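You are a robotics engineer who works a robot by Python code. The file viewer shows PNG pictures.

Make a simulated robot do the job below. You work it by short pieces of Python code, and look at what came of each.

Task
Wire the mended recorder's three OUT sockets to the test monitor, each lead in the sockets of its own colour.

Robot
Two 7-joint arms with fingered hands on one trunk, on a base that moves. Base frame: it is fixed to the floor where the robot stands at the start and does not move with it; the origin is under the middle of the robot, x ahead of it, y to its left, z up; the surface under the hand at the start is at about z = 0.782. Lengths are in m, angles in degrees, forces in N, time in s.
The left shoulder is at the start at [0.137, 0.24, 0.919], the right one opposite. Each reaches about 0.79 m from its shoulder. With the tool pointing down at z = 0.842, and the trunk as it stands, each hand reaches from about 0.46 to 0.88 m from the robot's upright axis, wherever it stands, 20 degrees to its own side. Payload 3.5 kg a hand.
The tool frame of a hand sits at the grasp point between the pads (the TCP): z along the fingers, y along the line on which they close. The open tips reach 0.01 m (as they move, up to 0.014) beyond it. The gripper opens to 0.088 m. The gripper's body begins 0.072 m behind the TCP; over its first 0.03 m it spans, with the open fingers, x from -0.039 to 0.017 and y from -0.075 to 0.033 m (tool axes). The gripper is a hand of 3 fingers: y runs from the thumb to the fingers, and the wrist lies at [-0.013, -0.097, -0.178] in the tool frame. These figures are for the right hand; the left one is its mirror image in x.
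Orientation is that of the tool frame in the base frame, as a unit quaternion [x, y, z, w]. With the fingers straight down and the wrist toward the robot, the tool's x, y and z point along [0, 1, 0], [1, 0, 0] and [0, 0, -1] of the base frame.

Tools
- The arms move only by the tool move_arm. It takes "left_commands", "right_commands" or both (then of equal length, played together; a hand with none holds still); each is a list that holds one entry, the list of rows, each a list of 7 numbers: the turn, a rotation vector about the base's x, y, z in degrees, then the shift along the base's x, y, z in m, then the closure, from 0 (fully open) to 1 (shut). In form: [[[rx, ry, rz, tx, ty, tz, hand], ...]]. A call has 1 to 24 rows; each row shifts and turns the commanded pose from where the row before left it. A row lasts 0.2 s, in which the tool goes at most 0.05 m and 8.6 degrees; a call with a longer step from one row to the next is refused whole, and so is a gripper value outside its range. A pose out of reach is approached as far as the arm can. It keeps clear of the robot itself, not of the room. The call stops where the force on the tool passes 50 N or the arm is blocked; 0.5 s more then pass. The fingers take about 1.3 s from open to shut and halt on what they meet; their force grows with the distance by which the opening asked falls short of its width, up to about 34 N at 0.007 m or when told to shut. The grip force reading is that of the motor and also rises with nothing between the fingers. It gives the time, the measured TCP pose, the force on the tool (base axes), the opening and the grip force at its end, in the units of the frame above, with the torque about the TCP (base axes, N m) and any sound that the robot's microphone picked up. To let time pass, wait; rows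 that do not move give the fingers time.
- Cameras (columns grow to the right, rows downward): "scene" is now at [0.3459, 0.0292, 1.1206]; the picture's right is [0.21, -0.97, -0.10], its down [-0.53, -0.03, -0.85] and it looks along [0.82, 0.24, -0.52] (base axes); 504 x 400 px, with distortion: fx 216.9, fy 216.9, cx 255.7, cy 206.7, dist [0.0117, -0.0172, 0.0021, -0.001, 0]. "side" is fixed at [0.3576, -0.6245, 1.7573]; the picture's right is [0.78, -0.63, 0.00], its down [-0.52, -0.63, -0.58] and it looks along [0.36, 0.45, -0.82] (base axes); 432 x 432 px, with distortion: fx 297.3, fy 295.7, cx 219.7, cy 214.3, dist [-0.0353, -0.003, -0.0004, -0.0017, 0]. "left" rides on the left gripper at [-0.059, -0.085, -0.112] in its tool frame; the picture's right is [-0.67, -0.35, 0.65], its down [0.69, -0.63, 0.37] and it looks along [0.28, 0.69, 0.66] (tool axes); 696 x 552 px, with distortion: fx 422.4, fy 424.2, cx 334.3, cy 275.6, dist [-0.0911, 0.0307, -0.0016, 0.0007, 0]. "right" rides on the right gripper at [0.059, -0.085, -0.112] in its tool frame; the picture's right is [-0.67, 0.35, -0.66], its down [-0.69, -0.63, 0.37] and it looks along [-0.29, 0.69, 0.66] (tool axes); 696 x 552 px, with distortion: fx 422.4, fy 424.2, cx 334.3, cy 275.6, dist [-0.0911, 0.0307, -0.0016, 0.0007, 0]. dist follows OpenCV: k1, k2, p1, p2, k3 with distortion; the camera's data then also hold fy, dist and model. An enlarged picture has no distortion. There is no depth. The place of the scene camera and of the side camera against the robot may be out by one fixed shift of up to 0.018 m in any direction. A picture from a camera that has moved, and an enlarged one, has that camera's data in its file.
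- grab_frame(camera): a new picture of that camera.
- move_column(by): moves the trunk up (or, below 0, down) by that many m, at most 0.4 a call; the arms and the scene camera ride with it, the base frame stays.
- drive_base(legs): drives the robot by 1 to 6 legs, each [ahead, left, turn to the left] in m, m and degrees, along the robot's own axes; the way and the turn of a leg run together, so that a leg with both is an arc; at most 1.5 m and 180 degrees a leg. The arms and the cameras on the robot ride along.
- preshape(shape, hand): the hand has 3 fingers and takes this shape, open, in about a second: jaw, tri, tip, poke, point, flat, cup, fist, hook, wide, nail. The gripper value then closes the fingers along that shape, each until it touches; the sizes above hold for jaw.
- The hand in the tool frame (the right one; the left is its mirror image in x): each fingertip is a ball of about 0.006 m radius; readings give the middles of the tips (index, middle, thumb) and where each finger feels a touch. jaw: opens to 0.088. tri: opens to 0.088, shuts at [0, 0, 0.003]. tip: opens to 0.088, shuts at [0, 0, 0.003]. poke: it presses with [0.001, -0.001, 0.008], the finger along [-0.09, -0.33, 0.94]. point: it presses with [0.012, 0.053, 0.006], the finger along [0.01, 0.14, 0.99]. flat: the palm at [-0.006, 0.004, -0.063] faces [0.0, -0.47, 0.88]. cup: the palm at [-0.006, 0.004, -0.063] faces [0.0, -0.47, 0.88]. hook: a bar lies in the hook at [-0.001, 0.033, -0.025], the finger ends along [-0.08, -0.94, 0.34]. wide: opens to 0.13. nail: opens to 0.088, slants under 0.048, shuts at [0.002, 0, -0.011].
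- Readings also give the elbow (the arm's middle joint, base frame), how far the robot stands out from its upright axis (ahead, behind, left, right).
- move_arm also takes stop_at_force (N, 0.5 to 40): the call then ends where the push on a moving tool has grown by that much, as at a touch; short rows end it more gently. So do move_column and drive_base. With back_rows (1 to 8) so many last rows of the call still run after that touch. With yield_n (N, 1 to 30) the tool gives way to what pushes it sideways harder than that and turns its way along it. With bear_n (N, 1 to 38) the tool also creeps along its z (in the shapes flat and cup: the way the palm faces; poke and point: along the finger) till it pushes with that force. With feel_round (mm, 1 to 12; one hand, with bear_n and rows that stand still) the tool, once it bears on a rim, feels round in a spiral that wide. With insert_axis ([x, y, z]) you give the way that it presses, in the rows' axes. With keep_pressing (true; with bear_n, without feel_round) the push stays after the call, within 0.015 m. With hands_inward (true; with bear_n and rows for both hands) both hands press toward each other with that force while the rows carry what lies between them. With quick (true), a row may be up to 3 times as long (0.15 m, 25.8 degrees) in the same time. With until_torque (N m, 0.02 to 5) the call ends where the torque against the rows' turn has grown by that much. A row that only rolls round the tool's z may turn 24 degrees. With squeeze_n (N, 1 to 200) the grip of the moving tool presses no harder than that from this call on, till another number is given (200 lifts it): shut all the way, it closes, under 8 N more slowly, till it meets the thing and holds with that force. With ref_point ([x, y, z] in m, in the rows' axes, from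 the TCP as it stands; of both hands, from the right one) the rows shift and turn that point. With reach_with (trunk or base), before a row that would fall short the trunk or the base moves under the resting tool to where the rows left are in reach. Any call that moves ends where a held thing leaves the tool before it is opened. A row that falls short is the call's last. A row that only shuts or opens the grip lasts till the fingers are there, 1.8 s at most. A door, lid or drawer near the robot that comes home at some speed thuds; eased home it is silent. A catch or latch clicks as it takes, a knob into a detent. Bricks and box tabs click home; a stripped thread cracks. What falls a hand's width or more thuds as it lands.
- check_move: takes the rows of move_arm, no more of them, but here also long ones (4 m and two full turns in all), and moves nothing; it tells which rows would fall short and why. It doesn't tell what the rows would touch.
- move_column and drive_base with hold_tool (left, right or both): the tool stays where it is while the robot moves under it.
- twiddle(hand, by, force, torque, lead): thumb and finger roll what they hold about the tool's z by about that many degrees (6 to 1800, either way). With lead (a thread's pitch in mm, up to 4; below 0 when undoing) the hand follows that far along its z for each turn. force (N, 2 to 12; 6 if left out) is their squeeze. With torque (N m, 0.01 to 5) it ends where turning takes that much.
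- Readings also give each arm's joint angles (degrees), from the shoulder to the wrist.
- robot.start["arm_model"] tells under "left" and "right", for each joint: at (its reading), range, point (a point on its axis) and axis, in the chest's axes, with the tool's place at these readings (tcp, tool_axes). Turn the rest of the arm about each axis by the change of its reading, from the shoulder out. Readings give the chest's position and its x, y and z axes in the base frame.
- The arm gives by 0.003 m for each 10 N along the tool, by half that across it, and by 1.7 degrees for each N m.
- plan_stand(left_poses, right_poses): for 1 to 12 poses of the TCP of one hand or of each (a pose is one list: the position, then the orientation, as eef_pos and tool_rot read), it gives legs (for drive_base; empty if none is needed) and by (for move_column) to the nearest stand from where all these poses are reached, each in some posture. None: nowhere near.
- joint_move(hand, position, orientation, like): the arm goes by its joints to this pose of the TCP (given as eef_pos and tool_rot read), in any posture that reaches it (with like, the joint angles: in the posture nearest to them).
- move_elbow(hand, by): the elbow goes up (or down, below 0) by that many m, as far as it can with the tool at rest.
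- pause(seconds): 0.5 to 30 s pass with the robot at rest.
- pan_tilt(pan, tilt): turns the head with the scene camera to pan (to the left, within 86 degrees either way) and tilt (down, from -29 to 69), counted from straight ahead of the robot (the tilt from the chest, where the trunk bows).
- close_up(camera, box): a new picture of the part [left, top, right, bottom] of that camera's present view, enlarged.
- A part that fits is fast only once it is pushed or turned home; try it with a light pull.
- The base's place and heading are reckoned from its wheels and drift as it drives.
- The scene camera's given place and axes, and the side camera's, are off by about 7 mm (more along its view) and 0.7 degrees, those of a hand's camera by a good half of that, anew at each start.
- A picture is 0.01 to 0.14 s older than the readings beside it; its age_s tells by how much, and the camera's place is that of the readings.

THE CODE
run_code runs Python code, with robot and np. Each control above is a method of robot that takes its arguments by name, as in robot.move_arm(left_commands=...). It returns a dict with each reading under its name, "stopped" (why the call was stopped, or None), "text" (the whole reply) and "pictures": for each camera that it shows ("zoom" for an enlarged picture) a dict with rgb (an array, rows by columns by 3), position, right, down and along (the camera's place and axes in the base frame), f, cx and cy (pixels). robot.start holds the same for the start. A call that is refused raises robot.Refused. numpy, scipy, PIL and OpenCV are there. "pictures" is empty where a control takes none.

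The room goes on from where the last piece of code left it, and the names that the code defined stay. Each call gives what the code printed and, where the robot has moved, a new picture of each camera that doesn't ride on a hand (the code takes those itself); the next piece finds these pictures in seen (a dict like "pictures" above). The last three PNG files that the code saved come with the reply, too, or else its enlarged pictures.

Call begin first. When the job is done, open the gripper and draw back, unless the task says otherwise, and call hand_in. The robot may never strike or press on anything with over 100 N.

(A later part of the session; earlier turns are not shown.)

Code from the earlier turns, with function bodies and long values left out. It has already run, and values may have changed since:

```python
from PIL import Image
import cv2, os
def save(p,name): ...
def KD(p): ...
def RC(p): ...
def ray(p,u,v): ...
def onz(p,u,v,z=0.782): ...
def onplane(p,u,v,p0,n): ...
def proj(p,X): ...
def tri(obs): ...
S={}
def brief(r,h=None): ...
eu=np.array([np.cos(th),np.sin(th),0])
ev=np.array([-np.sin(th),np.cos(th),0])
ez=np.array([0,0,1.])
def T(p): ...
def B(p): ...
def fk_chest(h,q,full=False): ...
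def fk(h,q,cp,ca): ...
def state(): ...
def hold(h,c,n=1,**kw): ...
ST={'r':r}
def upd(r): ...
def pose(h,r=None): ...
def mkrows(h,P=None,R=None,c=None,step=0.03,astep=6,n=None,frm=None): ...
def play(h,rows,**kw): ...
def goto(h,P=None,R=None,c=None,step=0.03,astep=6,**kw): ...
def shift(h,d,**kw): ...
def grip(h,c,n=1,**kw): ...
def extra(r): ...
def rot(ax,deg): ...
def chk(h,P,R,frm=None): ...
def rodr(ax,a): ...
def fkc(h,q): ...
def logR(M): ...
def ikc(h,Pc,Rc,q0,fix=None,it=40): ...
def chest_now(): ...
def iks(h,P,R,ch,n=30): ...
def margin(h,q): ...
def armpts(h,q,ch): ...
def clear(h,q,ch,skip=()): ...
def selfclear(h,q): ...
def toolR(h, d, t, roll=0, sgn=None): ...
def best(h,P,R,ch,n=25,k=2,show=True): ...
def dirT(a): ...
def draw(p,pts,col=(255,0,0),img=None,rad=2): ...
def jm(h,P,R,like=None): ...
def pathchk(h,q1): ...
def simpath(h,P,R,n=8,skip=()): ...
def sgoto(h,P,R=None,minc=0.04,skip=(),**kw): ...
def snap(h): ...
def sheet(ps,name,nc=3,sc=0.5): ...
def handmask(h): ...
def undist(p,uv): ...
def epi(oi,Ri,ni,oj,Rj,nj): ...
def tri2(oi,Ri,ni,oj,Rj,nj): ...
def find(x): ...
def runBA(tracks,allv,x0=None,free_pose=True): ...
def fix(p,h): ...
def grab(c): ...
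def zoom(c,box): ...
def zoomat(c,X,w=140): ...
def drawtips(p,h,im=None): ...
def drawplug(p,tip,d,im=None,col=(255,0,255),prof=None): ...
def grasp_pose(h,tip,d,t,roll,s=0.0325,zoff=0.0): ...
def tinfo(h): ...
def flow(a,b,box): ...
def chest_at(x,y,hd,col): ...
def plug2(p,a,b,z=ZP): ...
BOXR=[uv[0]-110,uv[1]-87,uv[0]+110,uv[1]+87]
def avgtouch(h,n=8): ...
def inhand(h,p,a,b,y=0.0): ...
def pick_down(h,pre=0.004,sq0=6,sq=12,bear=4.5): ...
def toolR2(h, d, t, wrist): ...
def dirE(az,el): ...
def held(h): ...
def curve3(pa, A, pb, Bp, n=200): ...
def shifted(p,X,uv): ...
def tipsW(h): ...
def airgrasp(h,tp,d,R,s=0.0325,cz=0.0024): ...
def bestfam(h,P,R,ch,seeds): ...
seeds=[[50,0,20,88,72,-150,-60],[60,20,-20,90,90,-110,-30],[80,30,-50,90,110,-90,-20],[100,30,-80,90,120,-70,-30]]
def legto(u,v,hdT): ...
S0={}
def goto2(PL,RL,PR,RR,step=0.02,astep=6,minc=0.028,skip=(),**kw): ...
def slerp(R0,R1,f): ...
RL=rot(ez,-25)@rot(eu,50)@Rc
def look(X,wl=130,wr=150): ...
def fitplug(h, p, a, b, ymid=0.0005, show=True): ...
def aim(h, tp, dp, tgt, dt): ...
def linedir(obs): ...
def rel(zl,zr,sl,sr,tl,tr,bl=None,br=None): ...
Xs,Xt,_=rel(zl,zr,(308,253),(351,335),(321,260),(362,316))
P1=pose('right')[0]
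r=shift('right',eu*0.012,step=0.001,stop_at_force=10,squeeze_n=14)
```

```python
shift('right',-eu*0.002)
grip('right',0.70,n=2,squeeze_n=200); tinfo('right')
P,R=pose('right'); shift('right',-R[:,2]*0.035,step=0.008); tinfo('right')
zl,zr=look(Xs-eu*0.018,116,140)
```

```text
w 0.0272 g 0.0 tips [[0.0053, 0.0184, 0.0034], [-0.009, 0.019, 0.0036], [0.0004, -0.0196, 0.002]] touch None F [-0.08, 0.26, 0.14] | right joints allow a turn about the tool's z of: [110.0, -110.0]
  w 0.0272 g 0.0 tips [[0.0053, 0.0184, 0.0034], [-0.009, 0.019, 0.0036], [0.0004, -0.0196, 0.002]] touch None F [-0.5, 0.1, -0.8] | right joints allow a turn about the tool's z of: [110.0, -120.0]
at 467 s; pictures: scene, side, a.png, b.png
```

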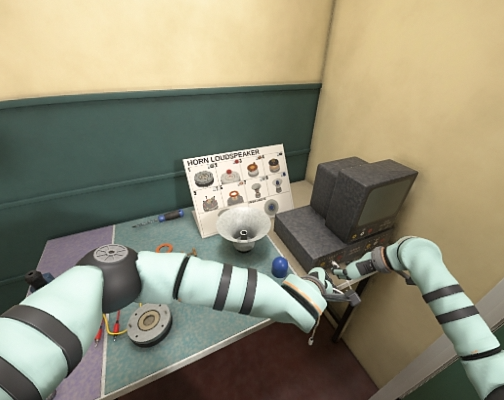

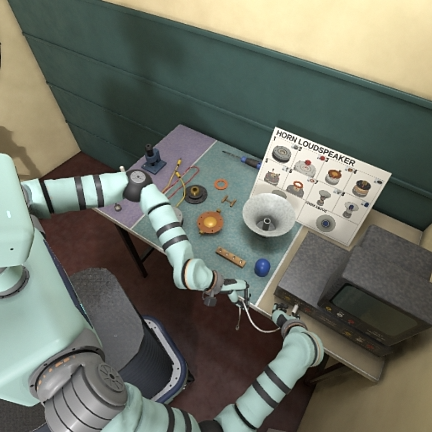

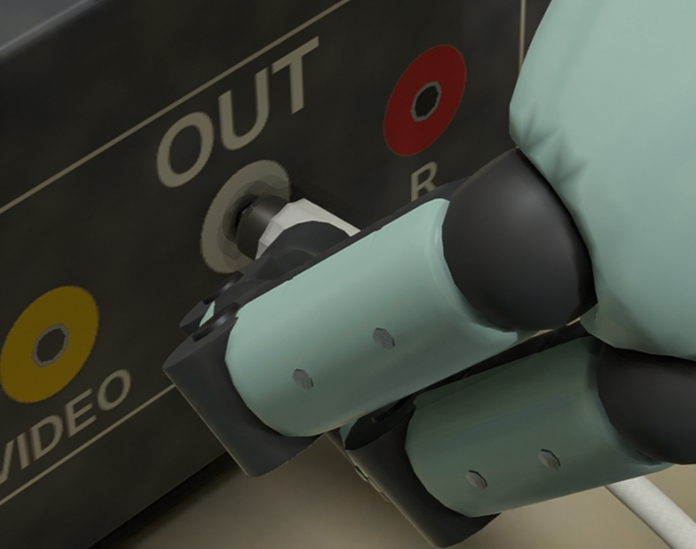

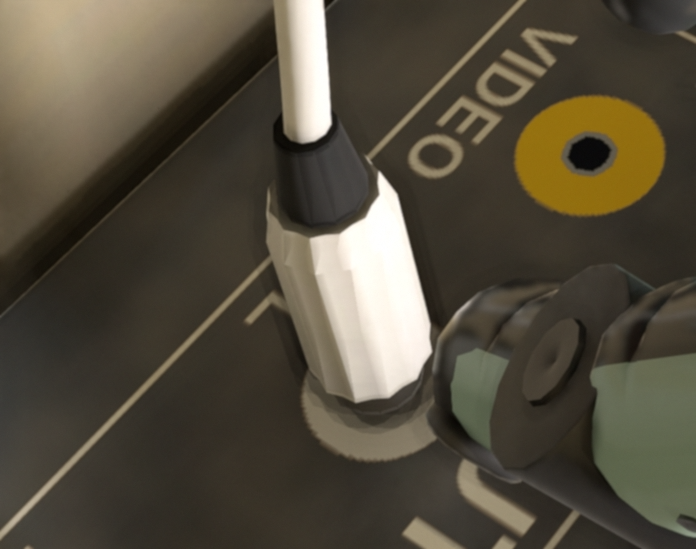

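```python
def ringc(p,X,col,r0=0.008):
    # centre of a free socket near X, by its dark hole
    uv=proj(p,X); dist=(X-p['position'])@p['along']; rad=p['f']*0.0045/dist
    g=cv2.GaussianBlur(p['rgb'].astype(np.float32).sum(2),(0,0),1.5); yy,xx=np.mgrid[:g.shape[0],:g.shape[1]]
    for it in range(3):
        m=(xx-uv[0])**2+(yy-uv[1])**2<rad**2; v=g[m]; thr=v.min()+0.35*(np.percentile(v,80)-v.min()); k=m&(g<thr); uv=np.array([xx[k].mean(),yy[k].mean()])
    return uv
a=ringc(zl,Xs+ev*0.0336,'y'); b=ringc(zr,Xs+ev*0.0336,'y'); print(a,b)
Xy,e=tri([(zl,*a),(zr,*b)]); print(T(Xy),e)
Xw=Xy-ev*0.0338
en=onplane(zr,307,128,Xw,ev); en2=onplane(zr,307,128,Xw,ez); print(T(en-Xw),T(en2-Xw))
ims=[]
for dep in (0.012,0.014):
    ims+= [drawplug(zl,Xw+eu*dep,eu)[100:400,130:430],drawplug(zr,Xw+eu*dep,eu)[80:480,200:500]]
sheet(ims,'a.png',4,1.2)
```

```text
[ 50.5091 344.9764] [588.7054 153.4169]
[ 0.5392 -0.7045  0.8267] [0.0004, 0.0004]
[-0.0382  0.     -0.0019] [-0.041  -0.0014  0.    ]
at 467 s; pictures: a.png
```

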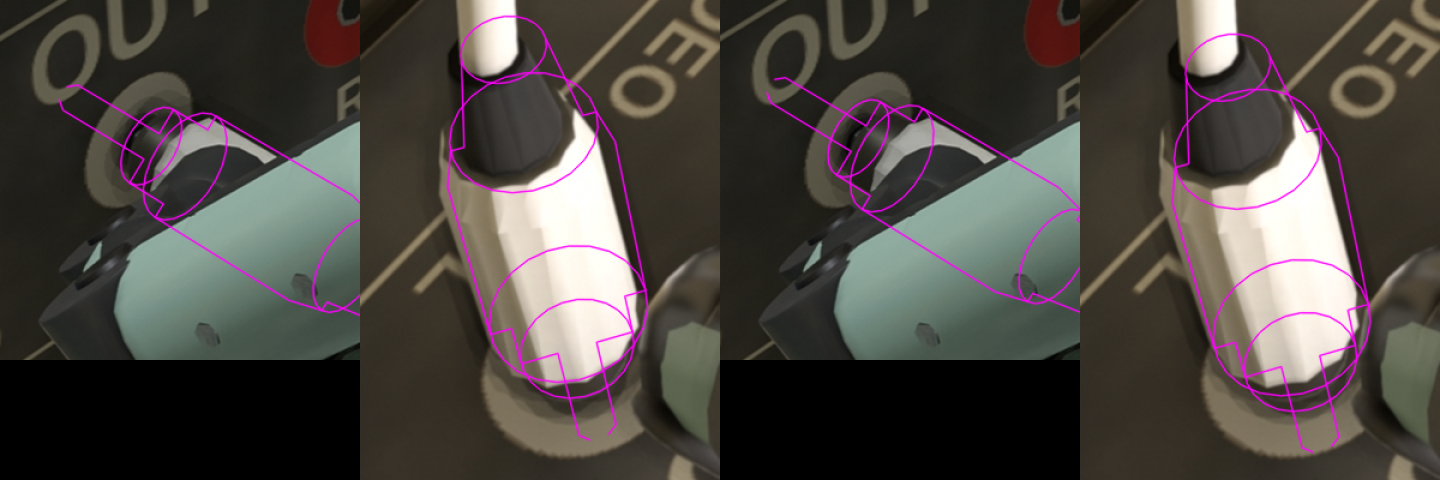

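```python
Rp=toolR('right',eu,28,-10)
Pg=Xw+eu*0.012-eu*0.037+B([0,-0.0005,-0.0006])-Rp@np.array([-0.0005,0,0.0028])
goto('right',Pg-Rp[:,2]*0.022,Rp,step=0.01,astep=4)
shift('right',Pg-pose('right')[0],step=0.006)
a=zoom('right',BOXR)
grip('right',1.0,n=4,squeeze_n=7); tinfo('right')
grip('right',1.0,n=3,squeeze_n=22); avgtouch('right',3)
b=zoom('right',BOXR); sheet([a,b],'a.png',2,0.9); save(zoomat('left',Xw-eu*0.015,130),'b.png'); brief(ST['r'],'right')
```

```text
w 0.0079 g 5.9 tips [[0.0057, 0.0081, 0.0024], [-0.0094, 0.0093, 0.0032], [0.0001, -0.0108, 0.002]] touch [[0.0041, 0.0059, 0.002], [-0.009, 0.0055, 0.0046], [-0.0003, -0.006, 0.0012]] F [-0.36, 0.44, -0.12] | right joints allow a turn about the tool's z of: [120.0, -130.0]
  touch [[0.0057, 0.0042, 0.0023], [-0.0097, 0.0061, 0.0028], [0.0001, -0.0048, 0.0008]] tips [[0.0065, 0.0067, 0.0036], [-0.0099, 0.0094, 0.0032], [0.0002, -0.009, 0.0017]] F [-0.31  0.9   0.04] g 15.6
t=473.8 stopped=None base=[0.1574, -0.2238, -1.5] chest=[0.1637, -0.2247, 1.1742] travel=[-0.251, 0.204]
 right: pos=[0.7129, -0.5464, 0.8278] q=[-0.17, 0.951, -0.045, 0.252] F=[0.7, 0.4, -0.4] w=0.0073 g=15.6 j=[37.0, 39.2, -8.8, 70.6, 104.7, -98.9, -85.3] elb=[0.3738, -0.6325, 0.9872]
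at 474 s; pictures: scene, side, a.png, b.png
```

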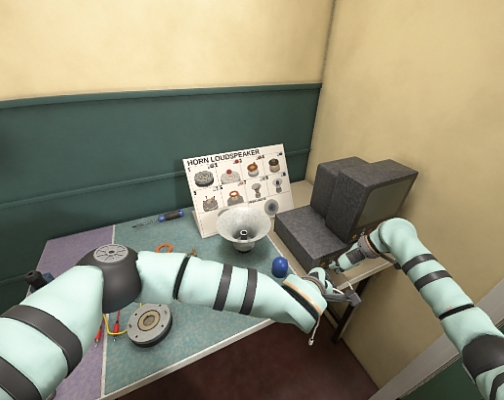

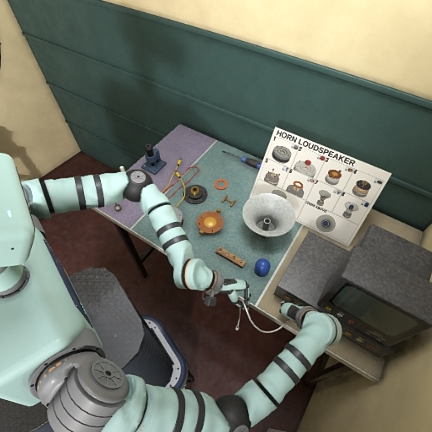

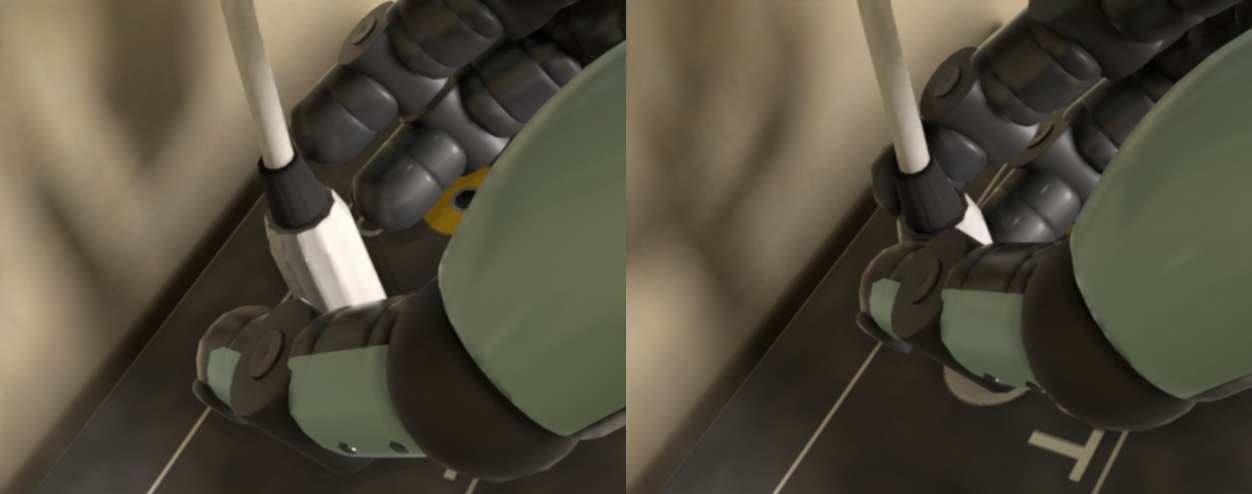

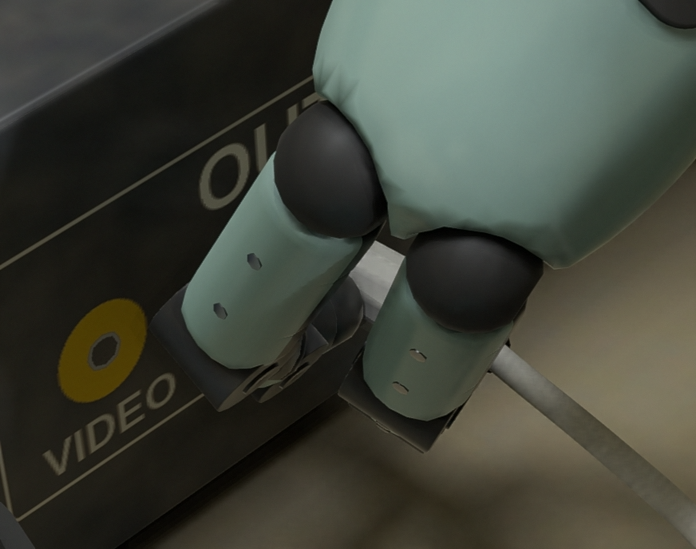

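```python
P1=pose('right')[0]
r=shift('right',eu*0.014,step=0.001,stop_at_force=18); print(T(pose('right')[0]-P1),T(r['right_wrist_force'])); tinfo('right')
upd(robot.pause(seconds=0.6)); print(T(ST['r']['right_mean force']))
save(zoom('right',BOXR),'a.png'); save(zoomat('left',Xw-eu*0.015,130),'b.png')
```

```text
STOPPED stopped in row 12 (right hand): the force on the tool changed by as much as was asked; the commanded pose now lies on the row's line, as far along as the tool got
[ 0.0028  0.0003 -0.0012] [-7.7087  2.1599 -0.9   ]
  w 0.0068 g 22.6 tips [[0.0026, 0.008, 0.0035], [-0.0081, 0.0087, 0.0015], [0.0017, -0.0086, 0.001]] touch [[0.0032, 0.0048, 0.0025], [-0.0082, 0.0069, 0.0033], [0.0021, -0.0053, 0.001]] F [-8.0, -0.3, -0.9] | right joints allow a turn about the tool's z of: [120.0, -130.0] | heard: snap | stopped in row 12 (right hand): the force on the tool changed by as much as was asked; the commanded pose now lies on the row's line, as far along as the tool got
[-7.6914  3.1626 -0.19  ]
at 477 s; pictures: scene, side, a.png, b.png
```

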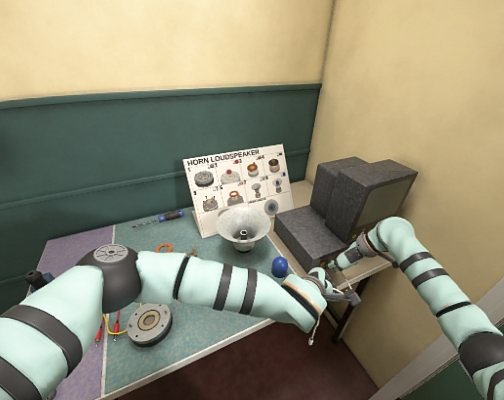

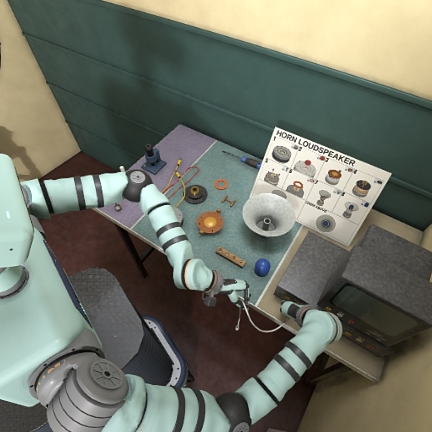

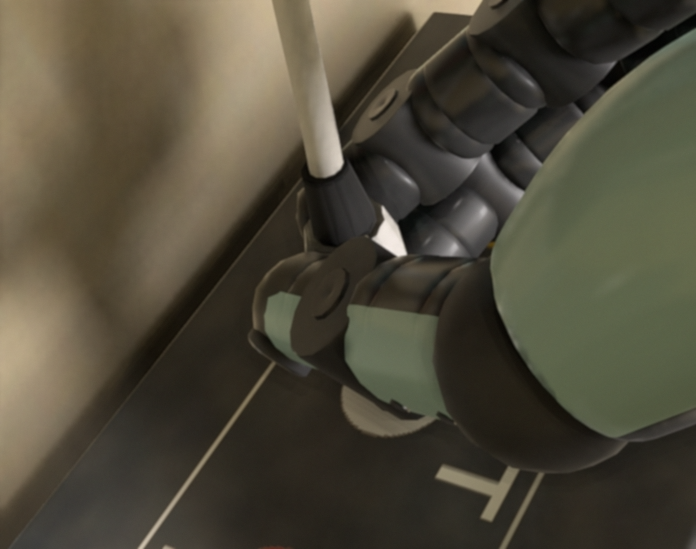

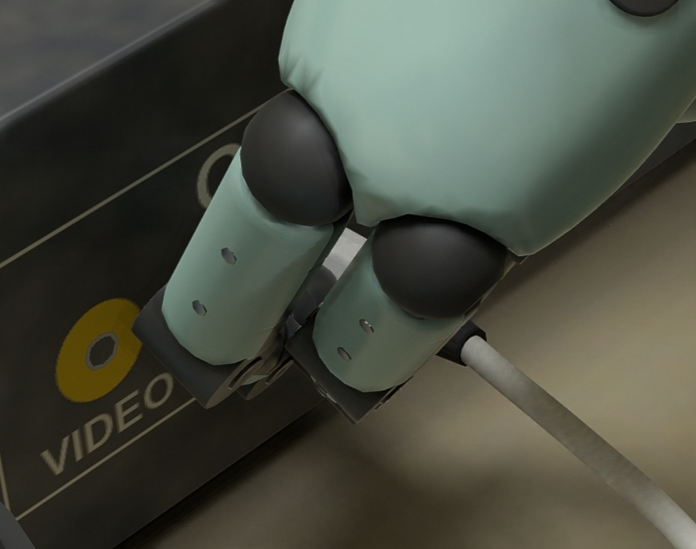

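```python
for i in range(5):
    shift('right',-eu*0.001); upd(robot.pause(seconds=0.5)); f=T(ST['r']['right_mean force']); print(np.round(f,1),extra(ST['r']))
    if f[0]>2.5: break
shift('right',eu*0.001)
grip('right',0.70,n=2,squeeze_n=200); tinfo('right')
P,R=pose('right'); shift('right',-R[:,2]*0.03,step=0.008)
goto('right',Xw+B([-0.075,-0.01,0.045]),toolR('right',eu,42,-10),step=0.01)
zl,zr=look(Xw-eu*0.018,116,140)
```

```text
[-5.9  1.8  0.4] 
[-5.1  2.  -0. ] 
[-2.3  2.2 -0. ] 
[ 2.2  3.  -0. ] 
[3.  3.3 0.2] 
  w 0.0249 g 0.0 tips [[0.0053, 0.0188, 0.0034], [-0.0091, 0.0191, 0.0038], [0.0, -0.0199, 0.0034]] touch None F [0.06, 0.82, -0.32] | right joints allow a turn about the tool's z of: [120.0, -130.0]
at 487 s; pictures: scene, side, a.png, b.png
```

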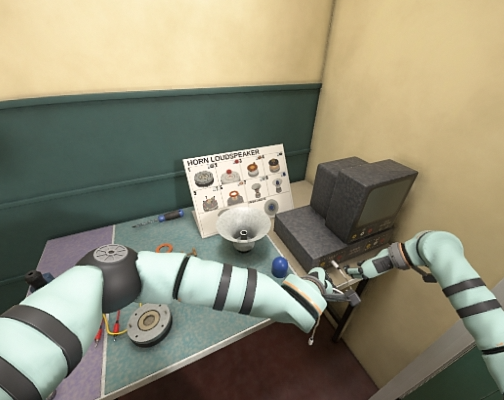

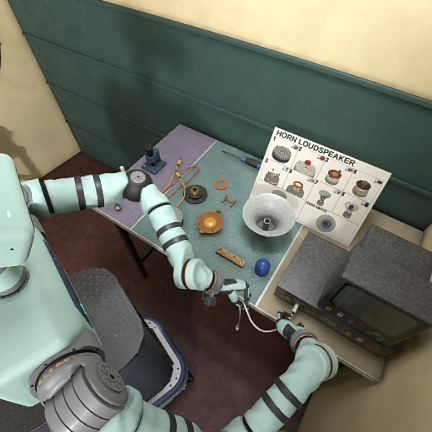

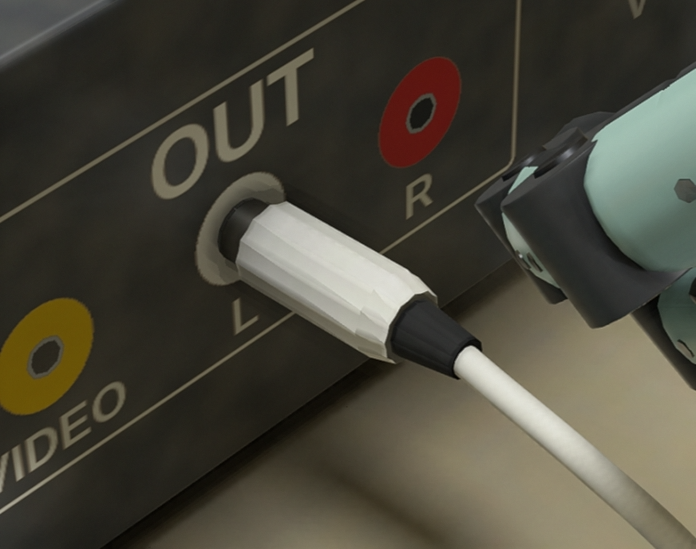

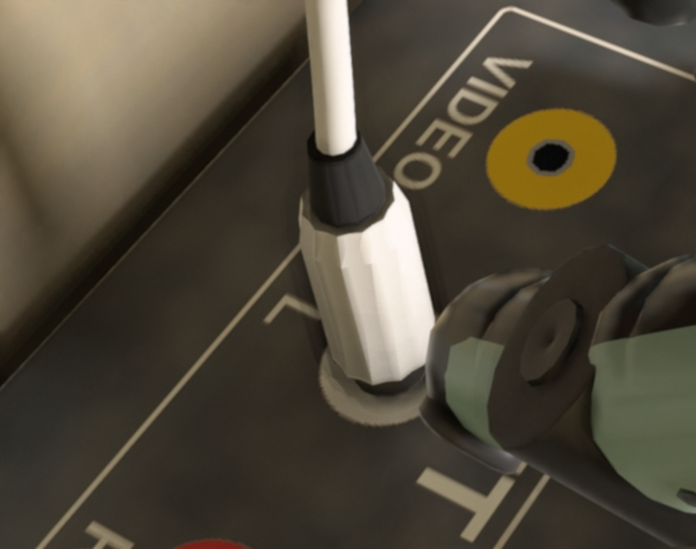

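```python
S0['oy']=Xw+ev*0.0338; S0['ow']=Xw.copy(); S0['or']=Xw-ev*0.0338
lp=grab('left'); r=sgoto('right',B([0.43,-0.77,0.96]),toolR('right',eu,38,-15),minc=0.02,step=0.02); 
Xm=S['mw']+(S0['ow']-S['ow'])
zl,zr=look(Xm,116,200)
Ra=toolR2('right',-ez,22,B([-np.cos(np.radians(35)),np.sin(np.radians(35)),0]))
print(simpath('right',B([0.34,-0.69,0.95]),Ra),chk('right',B([0.34,-0.69,0.95]),Ra))
print(simpath('left',B([0.41,-0.60,1.08]),RL),chk('left',B([0.41,-0.60,1.08]),RL))
```

```text
((np.float64(0.0), 'door', 9), 25, array([-22.,  62.,   9., 119., 123., -26.,  22.])) every row is in reach
right fingertips at the last pose, as now bent (base frame): [[0.554, -0.553, 0.954], [0.553, -0.557, 0.94], [0.516, -0.543, 0.949]]
((np.float64(0.122), 'low', 13), 22, array([104.,  22., -78., 101.,  67., -68., 144.])) every row is in reach
left fingertips at the last pose, as now bent (base frame): [[0.572, -0.452, 1.084], [0.574, -0.442, 1.074], [0.573, -0.446, 1.08]]
at 488 s; pictures: scene, side, a.png, b.png
```

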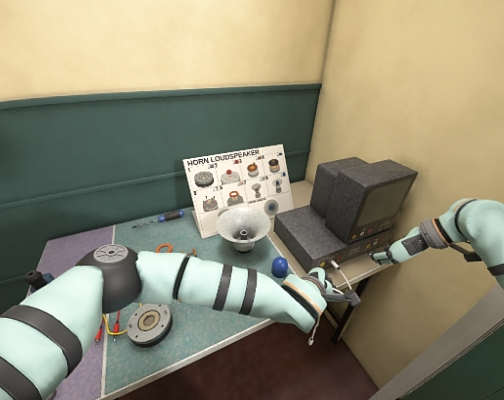

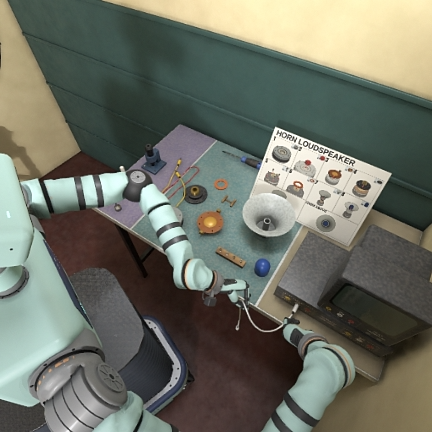

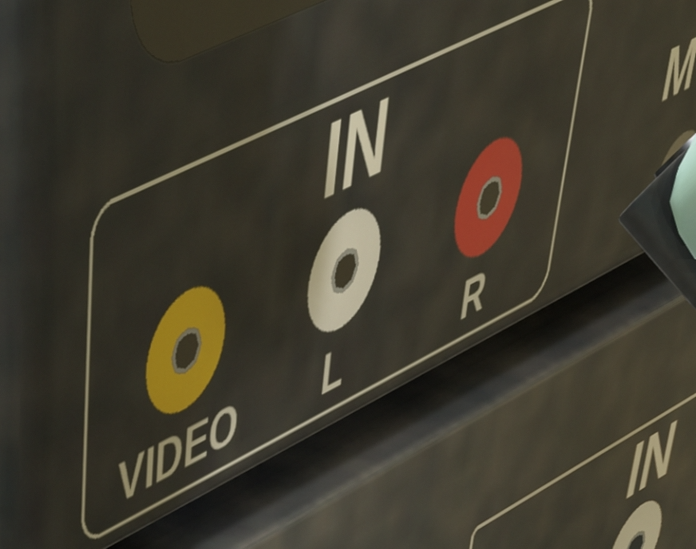

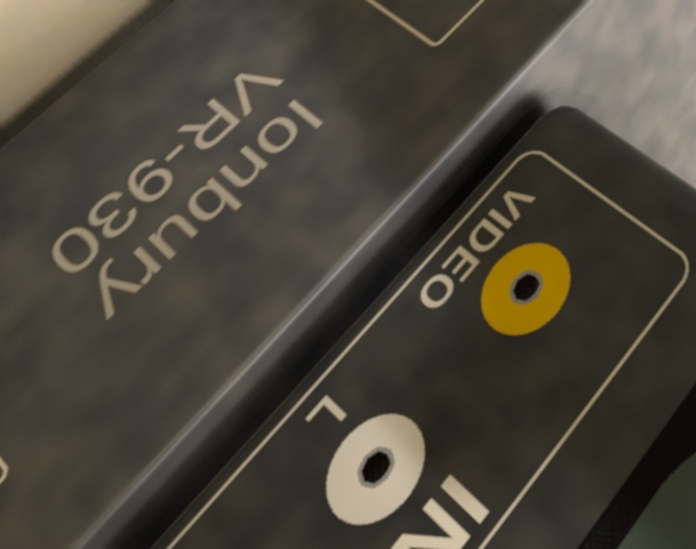

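```python
S0['my'],e=tri([(zl,186,350),(zr,526,288)]); S0['mw'],e2=tri([(zl,344.5,270),(zr,375.5,467)]); S0['mr']=onplane(zl,489,197,S0['mw'],eu)
print([T(S0[k]) for k in ('my','mw','mr')],e,e2)
r=sgoto('left',B([0.41,-0.61,1.0]),RL,step=0.015)
r=sgoto('left',B([0.41,-0.57,1.08]),RL,step=0.005,stop_at_force=3); upd(robot.pause(seconds=1)); tinfo('left'); brief(ST['r'])
save(grab('left'),'a.png'); save(grab('right'),'b.png'); save(zoomat('side',B([0.43,-0.62,0.95]),120),'c.png')
```

```text
[array([ 0.5446, -0.8144,  0.8999]), array([ 0.5444, -0.8484,  0.8999]), array([ 0.5444, -0.8829,  0.8993])] [0.0005, 0.0005] [0.0004, 0.0004]
STOPPED stopped in row 3 (left hand): the force on the tool changed by as much as was asked; the commanded pose now lies on the row's line, as far along as the tool got
goto err left 0.0845 0.4
left joints allow a turn about the tool's z of: [170.0, -40.0] | stopped in row 3 (left hand): the force on the tool changed by as much as was asked; the commanded pose now lies on the row's line, as far along as the tool got
  w 0.0001 g 20.4 tips [[-0.0043, 0.0005, 0.0023], [0.0096, -0.0008, 0.0031], [0.0005, -0.0001, 0.001]] touch None F [3.29, -2.3, -5.39] | 
t=492.8 stopped=None base=[0.1574, -0.2238, -1.5] chest=[0.1638, -0.2236, 1.1754] travel=[-0.252, 0.203]
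 left: pos=[0.5781, -0.4558, 1.006] q=[0.704, 0.622, -0.259, 0.224] F=[3.5, -2.4, -4.3] w=0.0001 g=20.4 j=[95.4, 16.9, -81.7, 98.8, 55.3, -66.8, 146.7] elb=[0.5273, -0.0335, 1.1789]
 right: pos=[0.6454, -0.6029, 0.9595] q=[-0.188, 0.92, -0.071, 0.336] F=[-0.9, -0.5, 0.7] w=0.0248 g=0.0 j=[23.3, 57.7, 3.8, 98.7, 120.3, -101.6, -77.8] elb=[0.2974, -0.712, 1.0284]
at 493 s; pictures: scene, side, a.png, b.png, c.png
```

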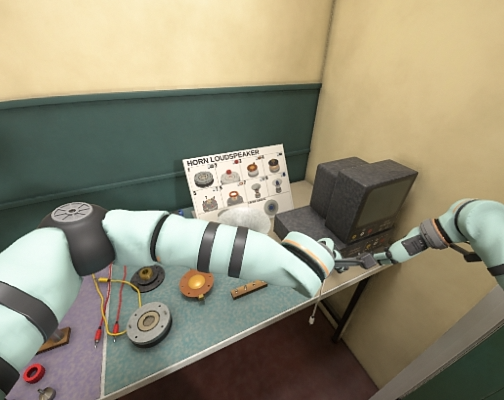

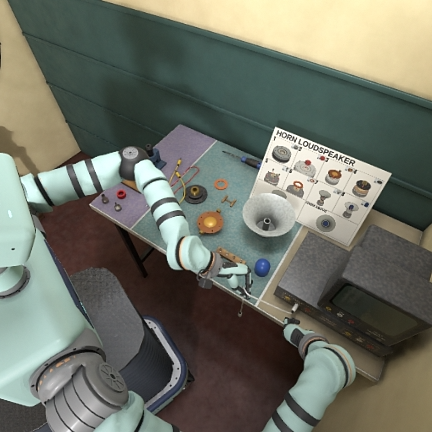

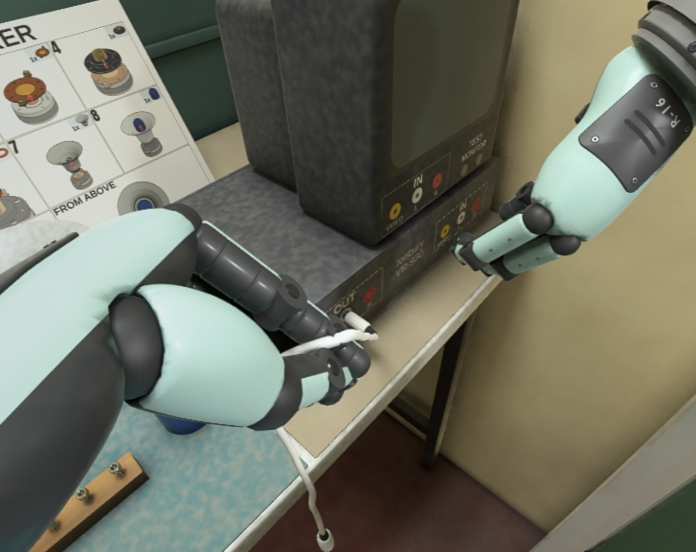

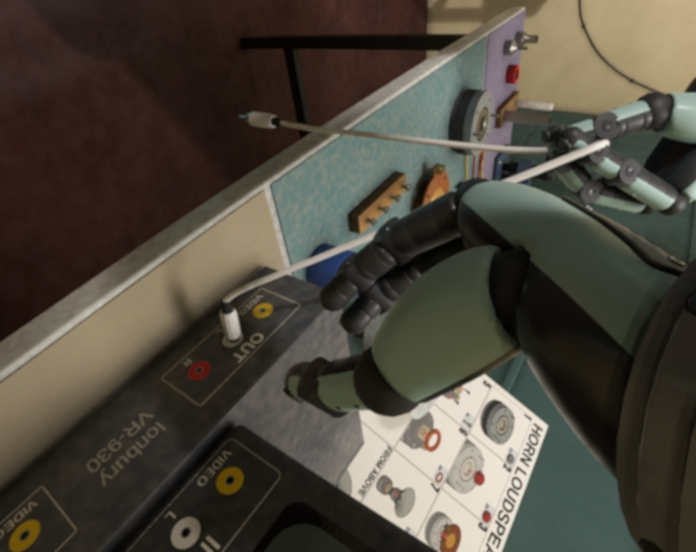

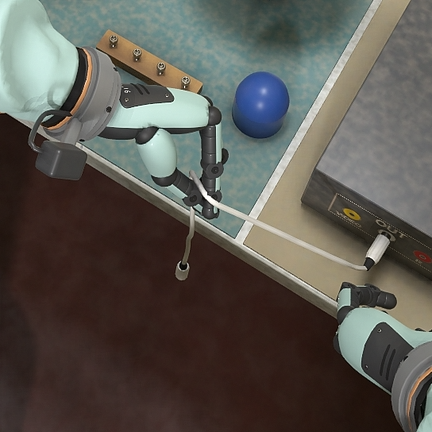

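```python
r=shift('left',B([0.0,-0.02,-0.015]),step=0.01); upd(robot.pause(seconds=0.5)); tinfo('left')
save(zoomat('right',S0['ow']-eu*0.02,116),'a.png'); save(grab('right'),'b.png')
for P in [(0.38,-0.64,0.98),(0.40,-0.66,1.0)]:
    print(np.linalg.norm(B(P)-(S0['ow']-eu*0.039)))
print(np.linalg.norm(B([0.41,-0.61,1.005])-(S0['ow']-eu*0.039)))
Xp,e=tri([(grab('right'),240,117),(grab('scene'),311,324)]); print(T(Xp))
```

```text
w 0.0001 g 20.2 tips [[-0.005, -0.002, 0.002], [0.0096, -0.0008, 0.0031], [0.0005, -0.0001, 0.001]] touch None F [-0.1, -0.06, -0.3] | 
0.21818801452432007
0.21493042482137267
0.23745090943542926
[ 0.435  -0.5988  0.7384]
at 495 s; pictures: scene, side, a.png, b.png
```

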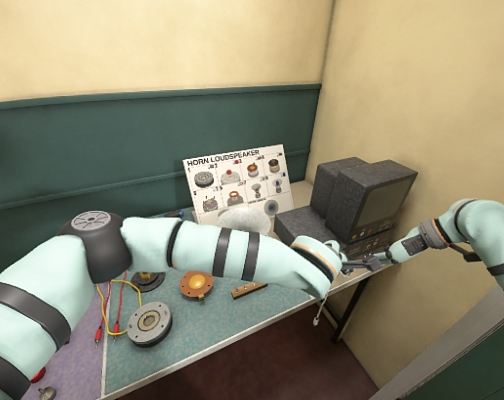

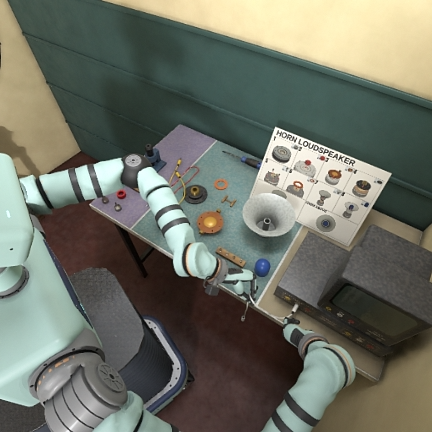

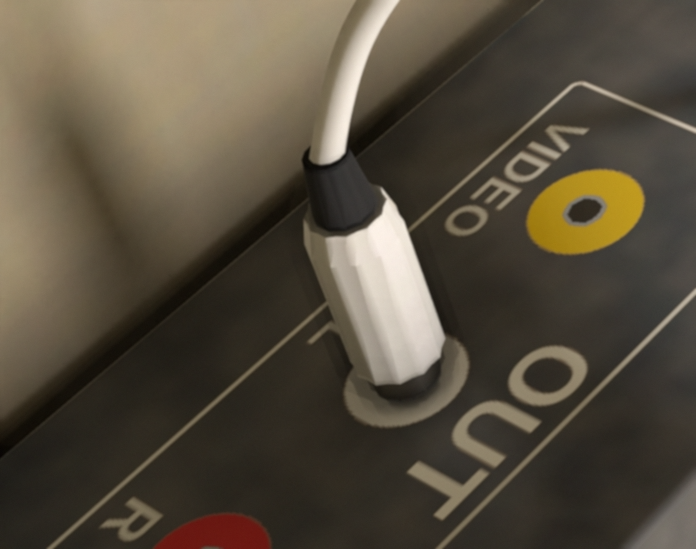

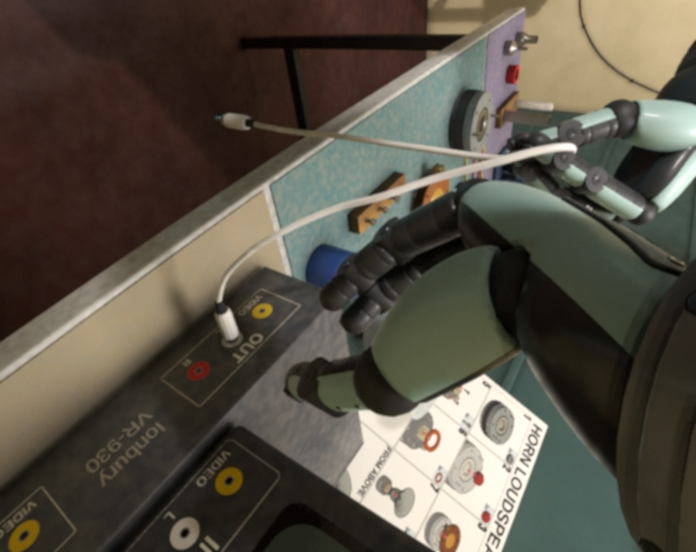

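```python
r=sgoto('left',B([0.395,-0.64,0.985]),RL,step=0.008,stop_at_force=2.5)
r=sgoto('right',B([0.37,-0.73,0.95]),toolR('right',eu,30,-28),minc=0.025,step=0.02); 
if r:
    print(simpath('right',B([0.33,-0.70,0.86]),slerp(pose('right')[1],Ra,0.5)))
    r=sgoto('right',B([0.33,-0.70,0.87]),slerp(pose('right')[1],Ra,0.5),minc=0.025,step=0.02)
if r: r=sgoto('right',B([0.335,-0.705,0.795]),Ra,minc=0.025,step=0.02)
brief(ST['r']); upd(robot.pause(seconds=1))
save(grab('right'),'a.png'); Xg=B([0.395,-0.62,0.75]); za=zoomat('right',Xg,200); save(za,'b.png')
```

```text
((np.float64(0.035), 'door', 9), 26, array([ -2.,  53.,   6., 103., 124., -79., -31.]))
t=504.9 stopped=None base=[0.1574, -0.2238, -1.5] chest=[0.1612, -0.2237, 1.173] travel=[-0.252, 0.203]
 left: pos=[0.5705, -0.4888, 0.986] q=[0.706, 0.62, -0.255, 0.226] F=[-0.4, -0.6, -1.4] w=0.0001 g=19.7 j=[94.3, 9.5, -82.3, 90.9, 53.0, -66.2, 146.1] elb=[0.5163, -0.0715, 1.1614]
 right: pos=[0.5342, -0.5686, 0.7944] q=[0.665, 0.492, 0.452, -0.333] F=[-0.2, 0.8, 0.8] w=0.0248 g=0.1 j=[-13.0, 36.6, 5.6, 92.4, 130.1, -47.5, -2.1] elb=[0.121, -0.6419, 0.9379]
at 507 s; pictures: scene, side, a.png, b.png
```

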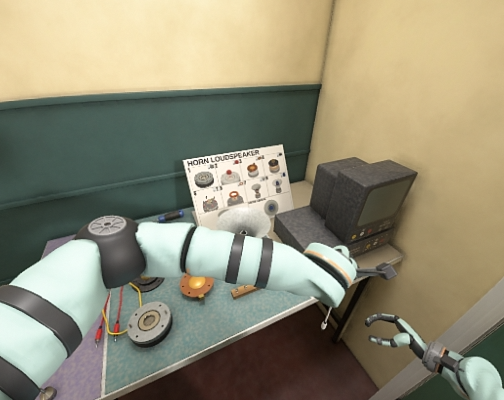

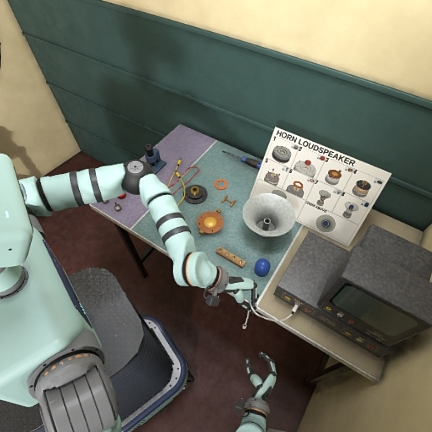

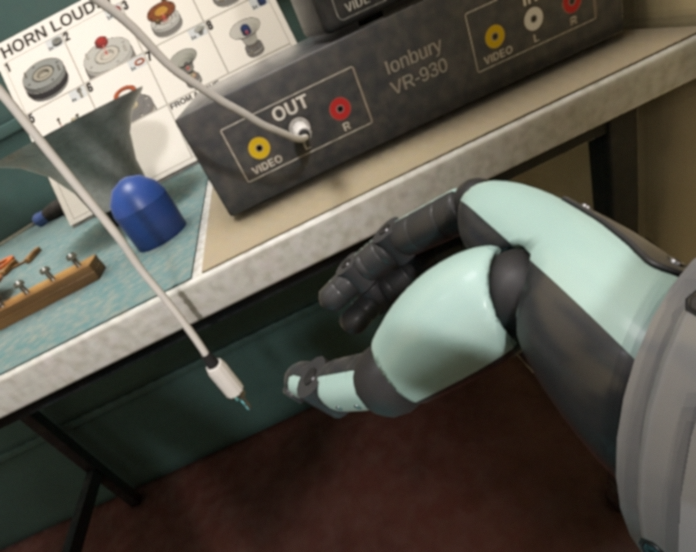

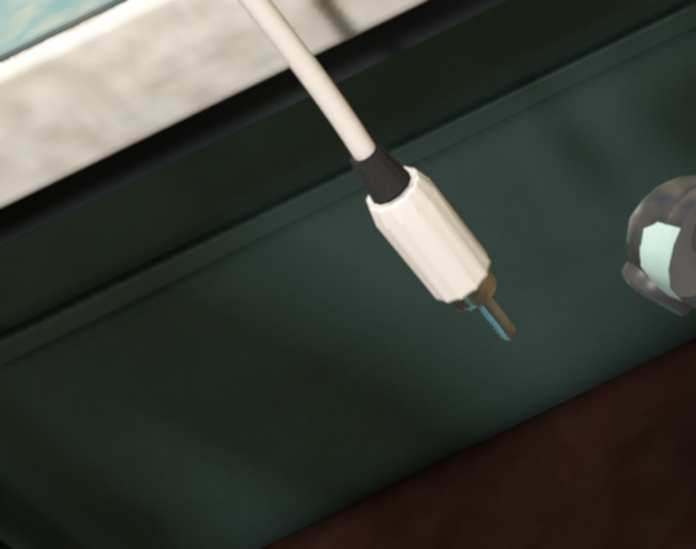

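```python
def hang1(p,a,b):
    o,r1=ray(p,*a); _,r2=ray(p,*b); x=np.linalg.lstsq(np.c_[r2,-r1],ez*0.052,rcond=None)[0]; return o+r1*x[1]
t1=hang1(za,(510,337),(365,153)); print(T(t1)); Xg=t1+ez*0.033
r=sgoto('right',Xg-Ra[:,2]*0.04,Ra,minc=0.015,step=0.02); upd(robot.pause(seconds=1))
zb=zoomat('right',Xg,240); save(zb,'b.png')
zc=zoomat('scene',Xg,50); Image.fromarray(drawtips(zc,'right')).save('c.png')
```

```text
[ 0.4079 -0.6272  0.7098]
at 510 s; pictures: scene, side, b.png, c.png
```

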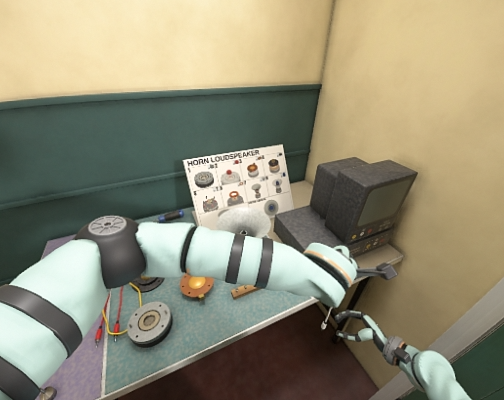

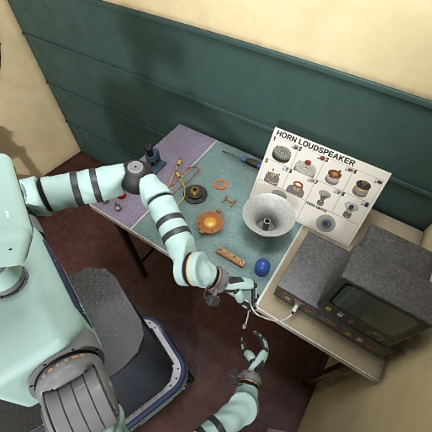

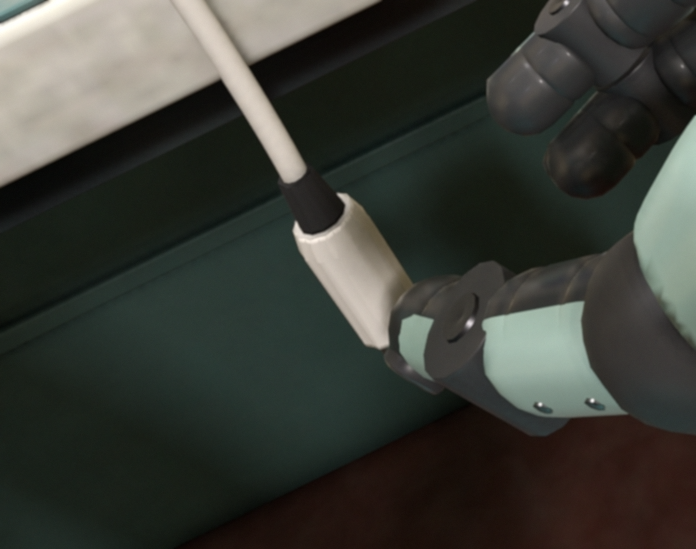

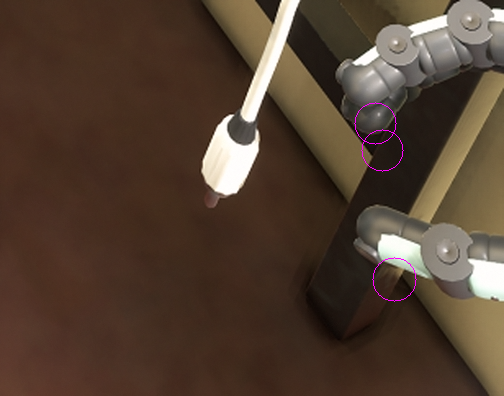

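```python
zc2=shifted(zc,tipsW('right'),[(362,85),(368,112),(380,229)])
en,e2=tri([(za,365,153),(zb,293,173),(zc2,247,118)]); tp,e1=tri([(za,510,337),(zc2,210,204)]); print(T(tp),T(en),np.linalg.norm(tp-en),e1,e2)
print('right only',T(tri([(za,365,153),(zb,293,173)])[0]))
dp=(tp-en)/np.linalg.norm(tp-en); print(T(dp)); tp=en+dp*0.0525
Pa=airgrasp('right',tp,dp,Ra,s=0.034,cz=0.0024)
shift('right',Pa-pose('right')[0],step=0.01)
grip('right',0.78,n=2); a=zoom('right',BOXR); c0=zoomat('scene',Pa,40)
sheet([a,c0],'a.png',2,1)
```

```text
shift [-14.3175 -42.4371]
[ 0.41   -0.6269  0.7087] [ 0.4101 -0.627   0.7615] 0.052821994100783275 [0.0008, 0.0008] [0.0009, 0.0006, 0.0004]
right only [ 0.409  -0.6272  0.762 ]
[-0.0012  0.001  -1.    ]
at 512 s; pictures: scene, side, a.png
```

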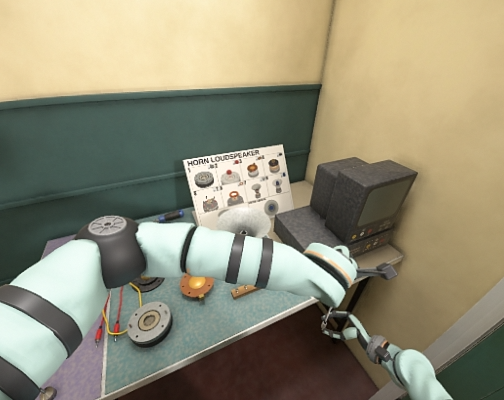

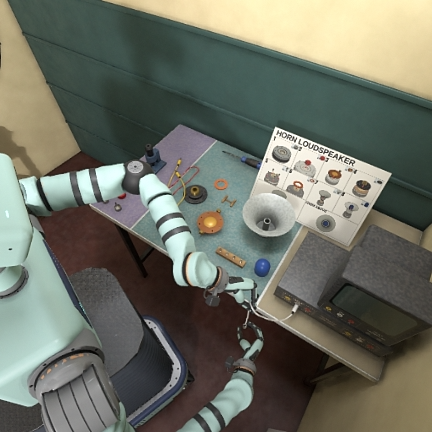

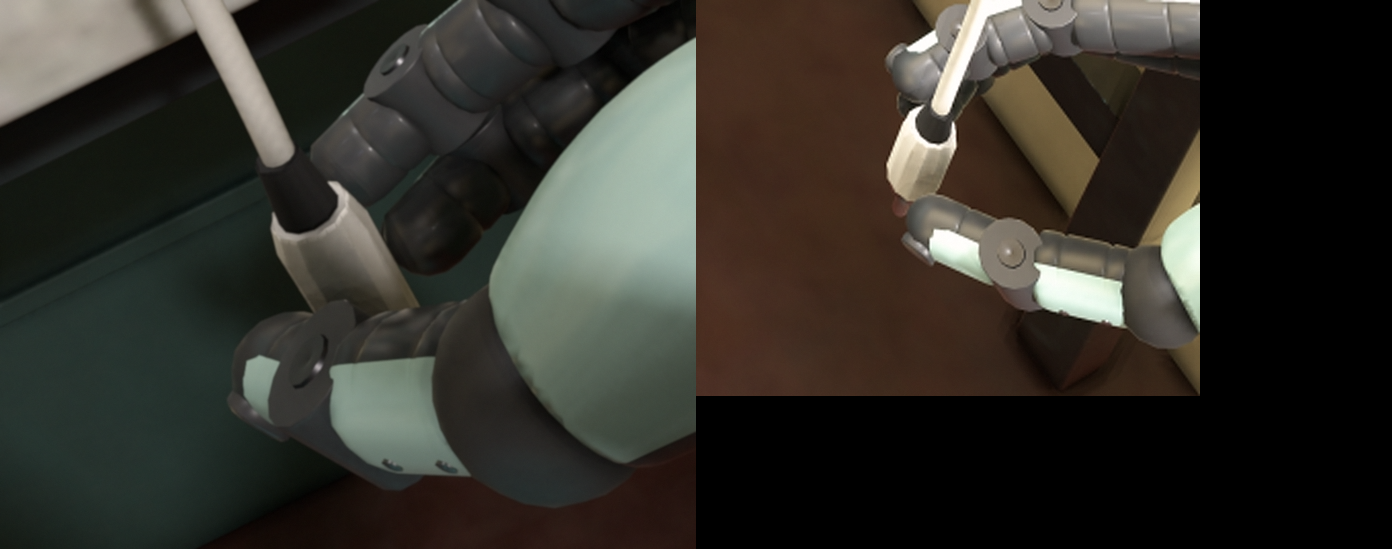

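```python
r=grip('right',1.0,n=4,squeeze_n=5); tinfo('right')
r=grip('right',1.0,n=3,squeeze_n=10); avgtouch('right',3)
save(zoom('right',BOXR),'a.png')
Ri=toolR('right',eu,30,-25)
for P,R in [((0.38,-0.66,0.85),slerp(pose('right')[1],Ri,0.4)),((0.40,-0.76,0.90),Ri),((0.49,-0.848,0.905),Ri)]:
    o=bestfam('right',B(P),R,chest_now(),seeds+[ST['r']['right_joint angles']]); print(np.round(o[1]),o[2:])
```

```text
w 0.0039 g 4.6 tips [[0.0048, 0.0068, 0.0041], [-0.0084, 0.0074, 0.0024], [0.0002, -0.0117, 0.0031]] touch [[0.0059, 0.0037, 0.0034], [-0.0078, 0.0025, 0.0052], [-0.0004, -0.0079, 0.0028]] F [-0.02, 0.29, 0.15] | right joints allow a turn about the tool's z of: [10.0, -80.0]
  touch [[0.0048, 0.0035, 0.0032], [-0.0087, 0.0018, 0.0056], [0.0002, -0.0073, 0.003]] tips [[0.0047, 0.0069, 0.0038], [-0.0099, 0.0061, 0.0032], [-0.0002, -0.011, 0.0028]] F [-0.04 -0.05  0.06] g 9.8
[  5.  30.  14. 101. 112. -90. -11.] (np.float64(42.55982158126399), (np.float64(0.068), 'door', 9))
[  18.   56.   -2.  106.  105. -101.  -72.] (np.float64(38.02182504229613), (np.float64(0.073), 'door', 15))
[  42.   42.    6.   69.   97. -117.  -87.] (np.float64(47.40869028965422), (np.float64(0.059), 'door', 7))
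at 517 s; pictures: scene, side, a.png
```

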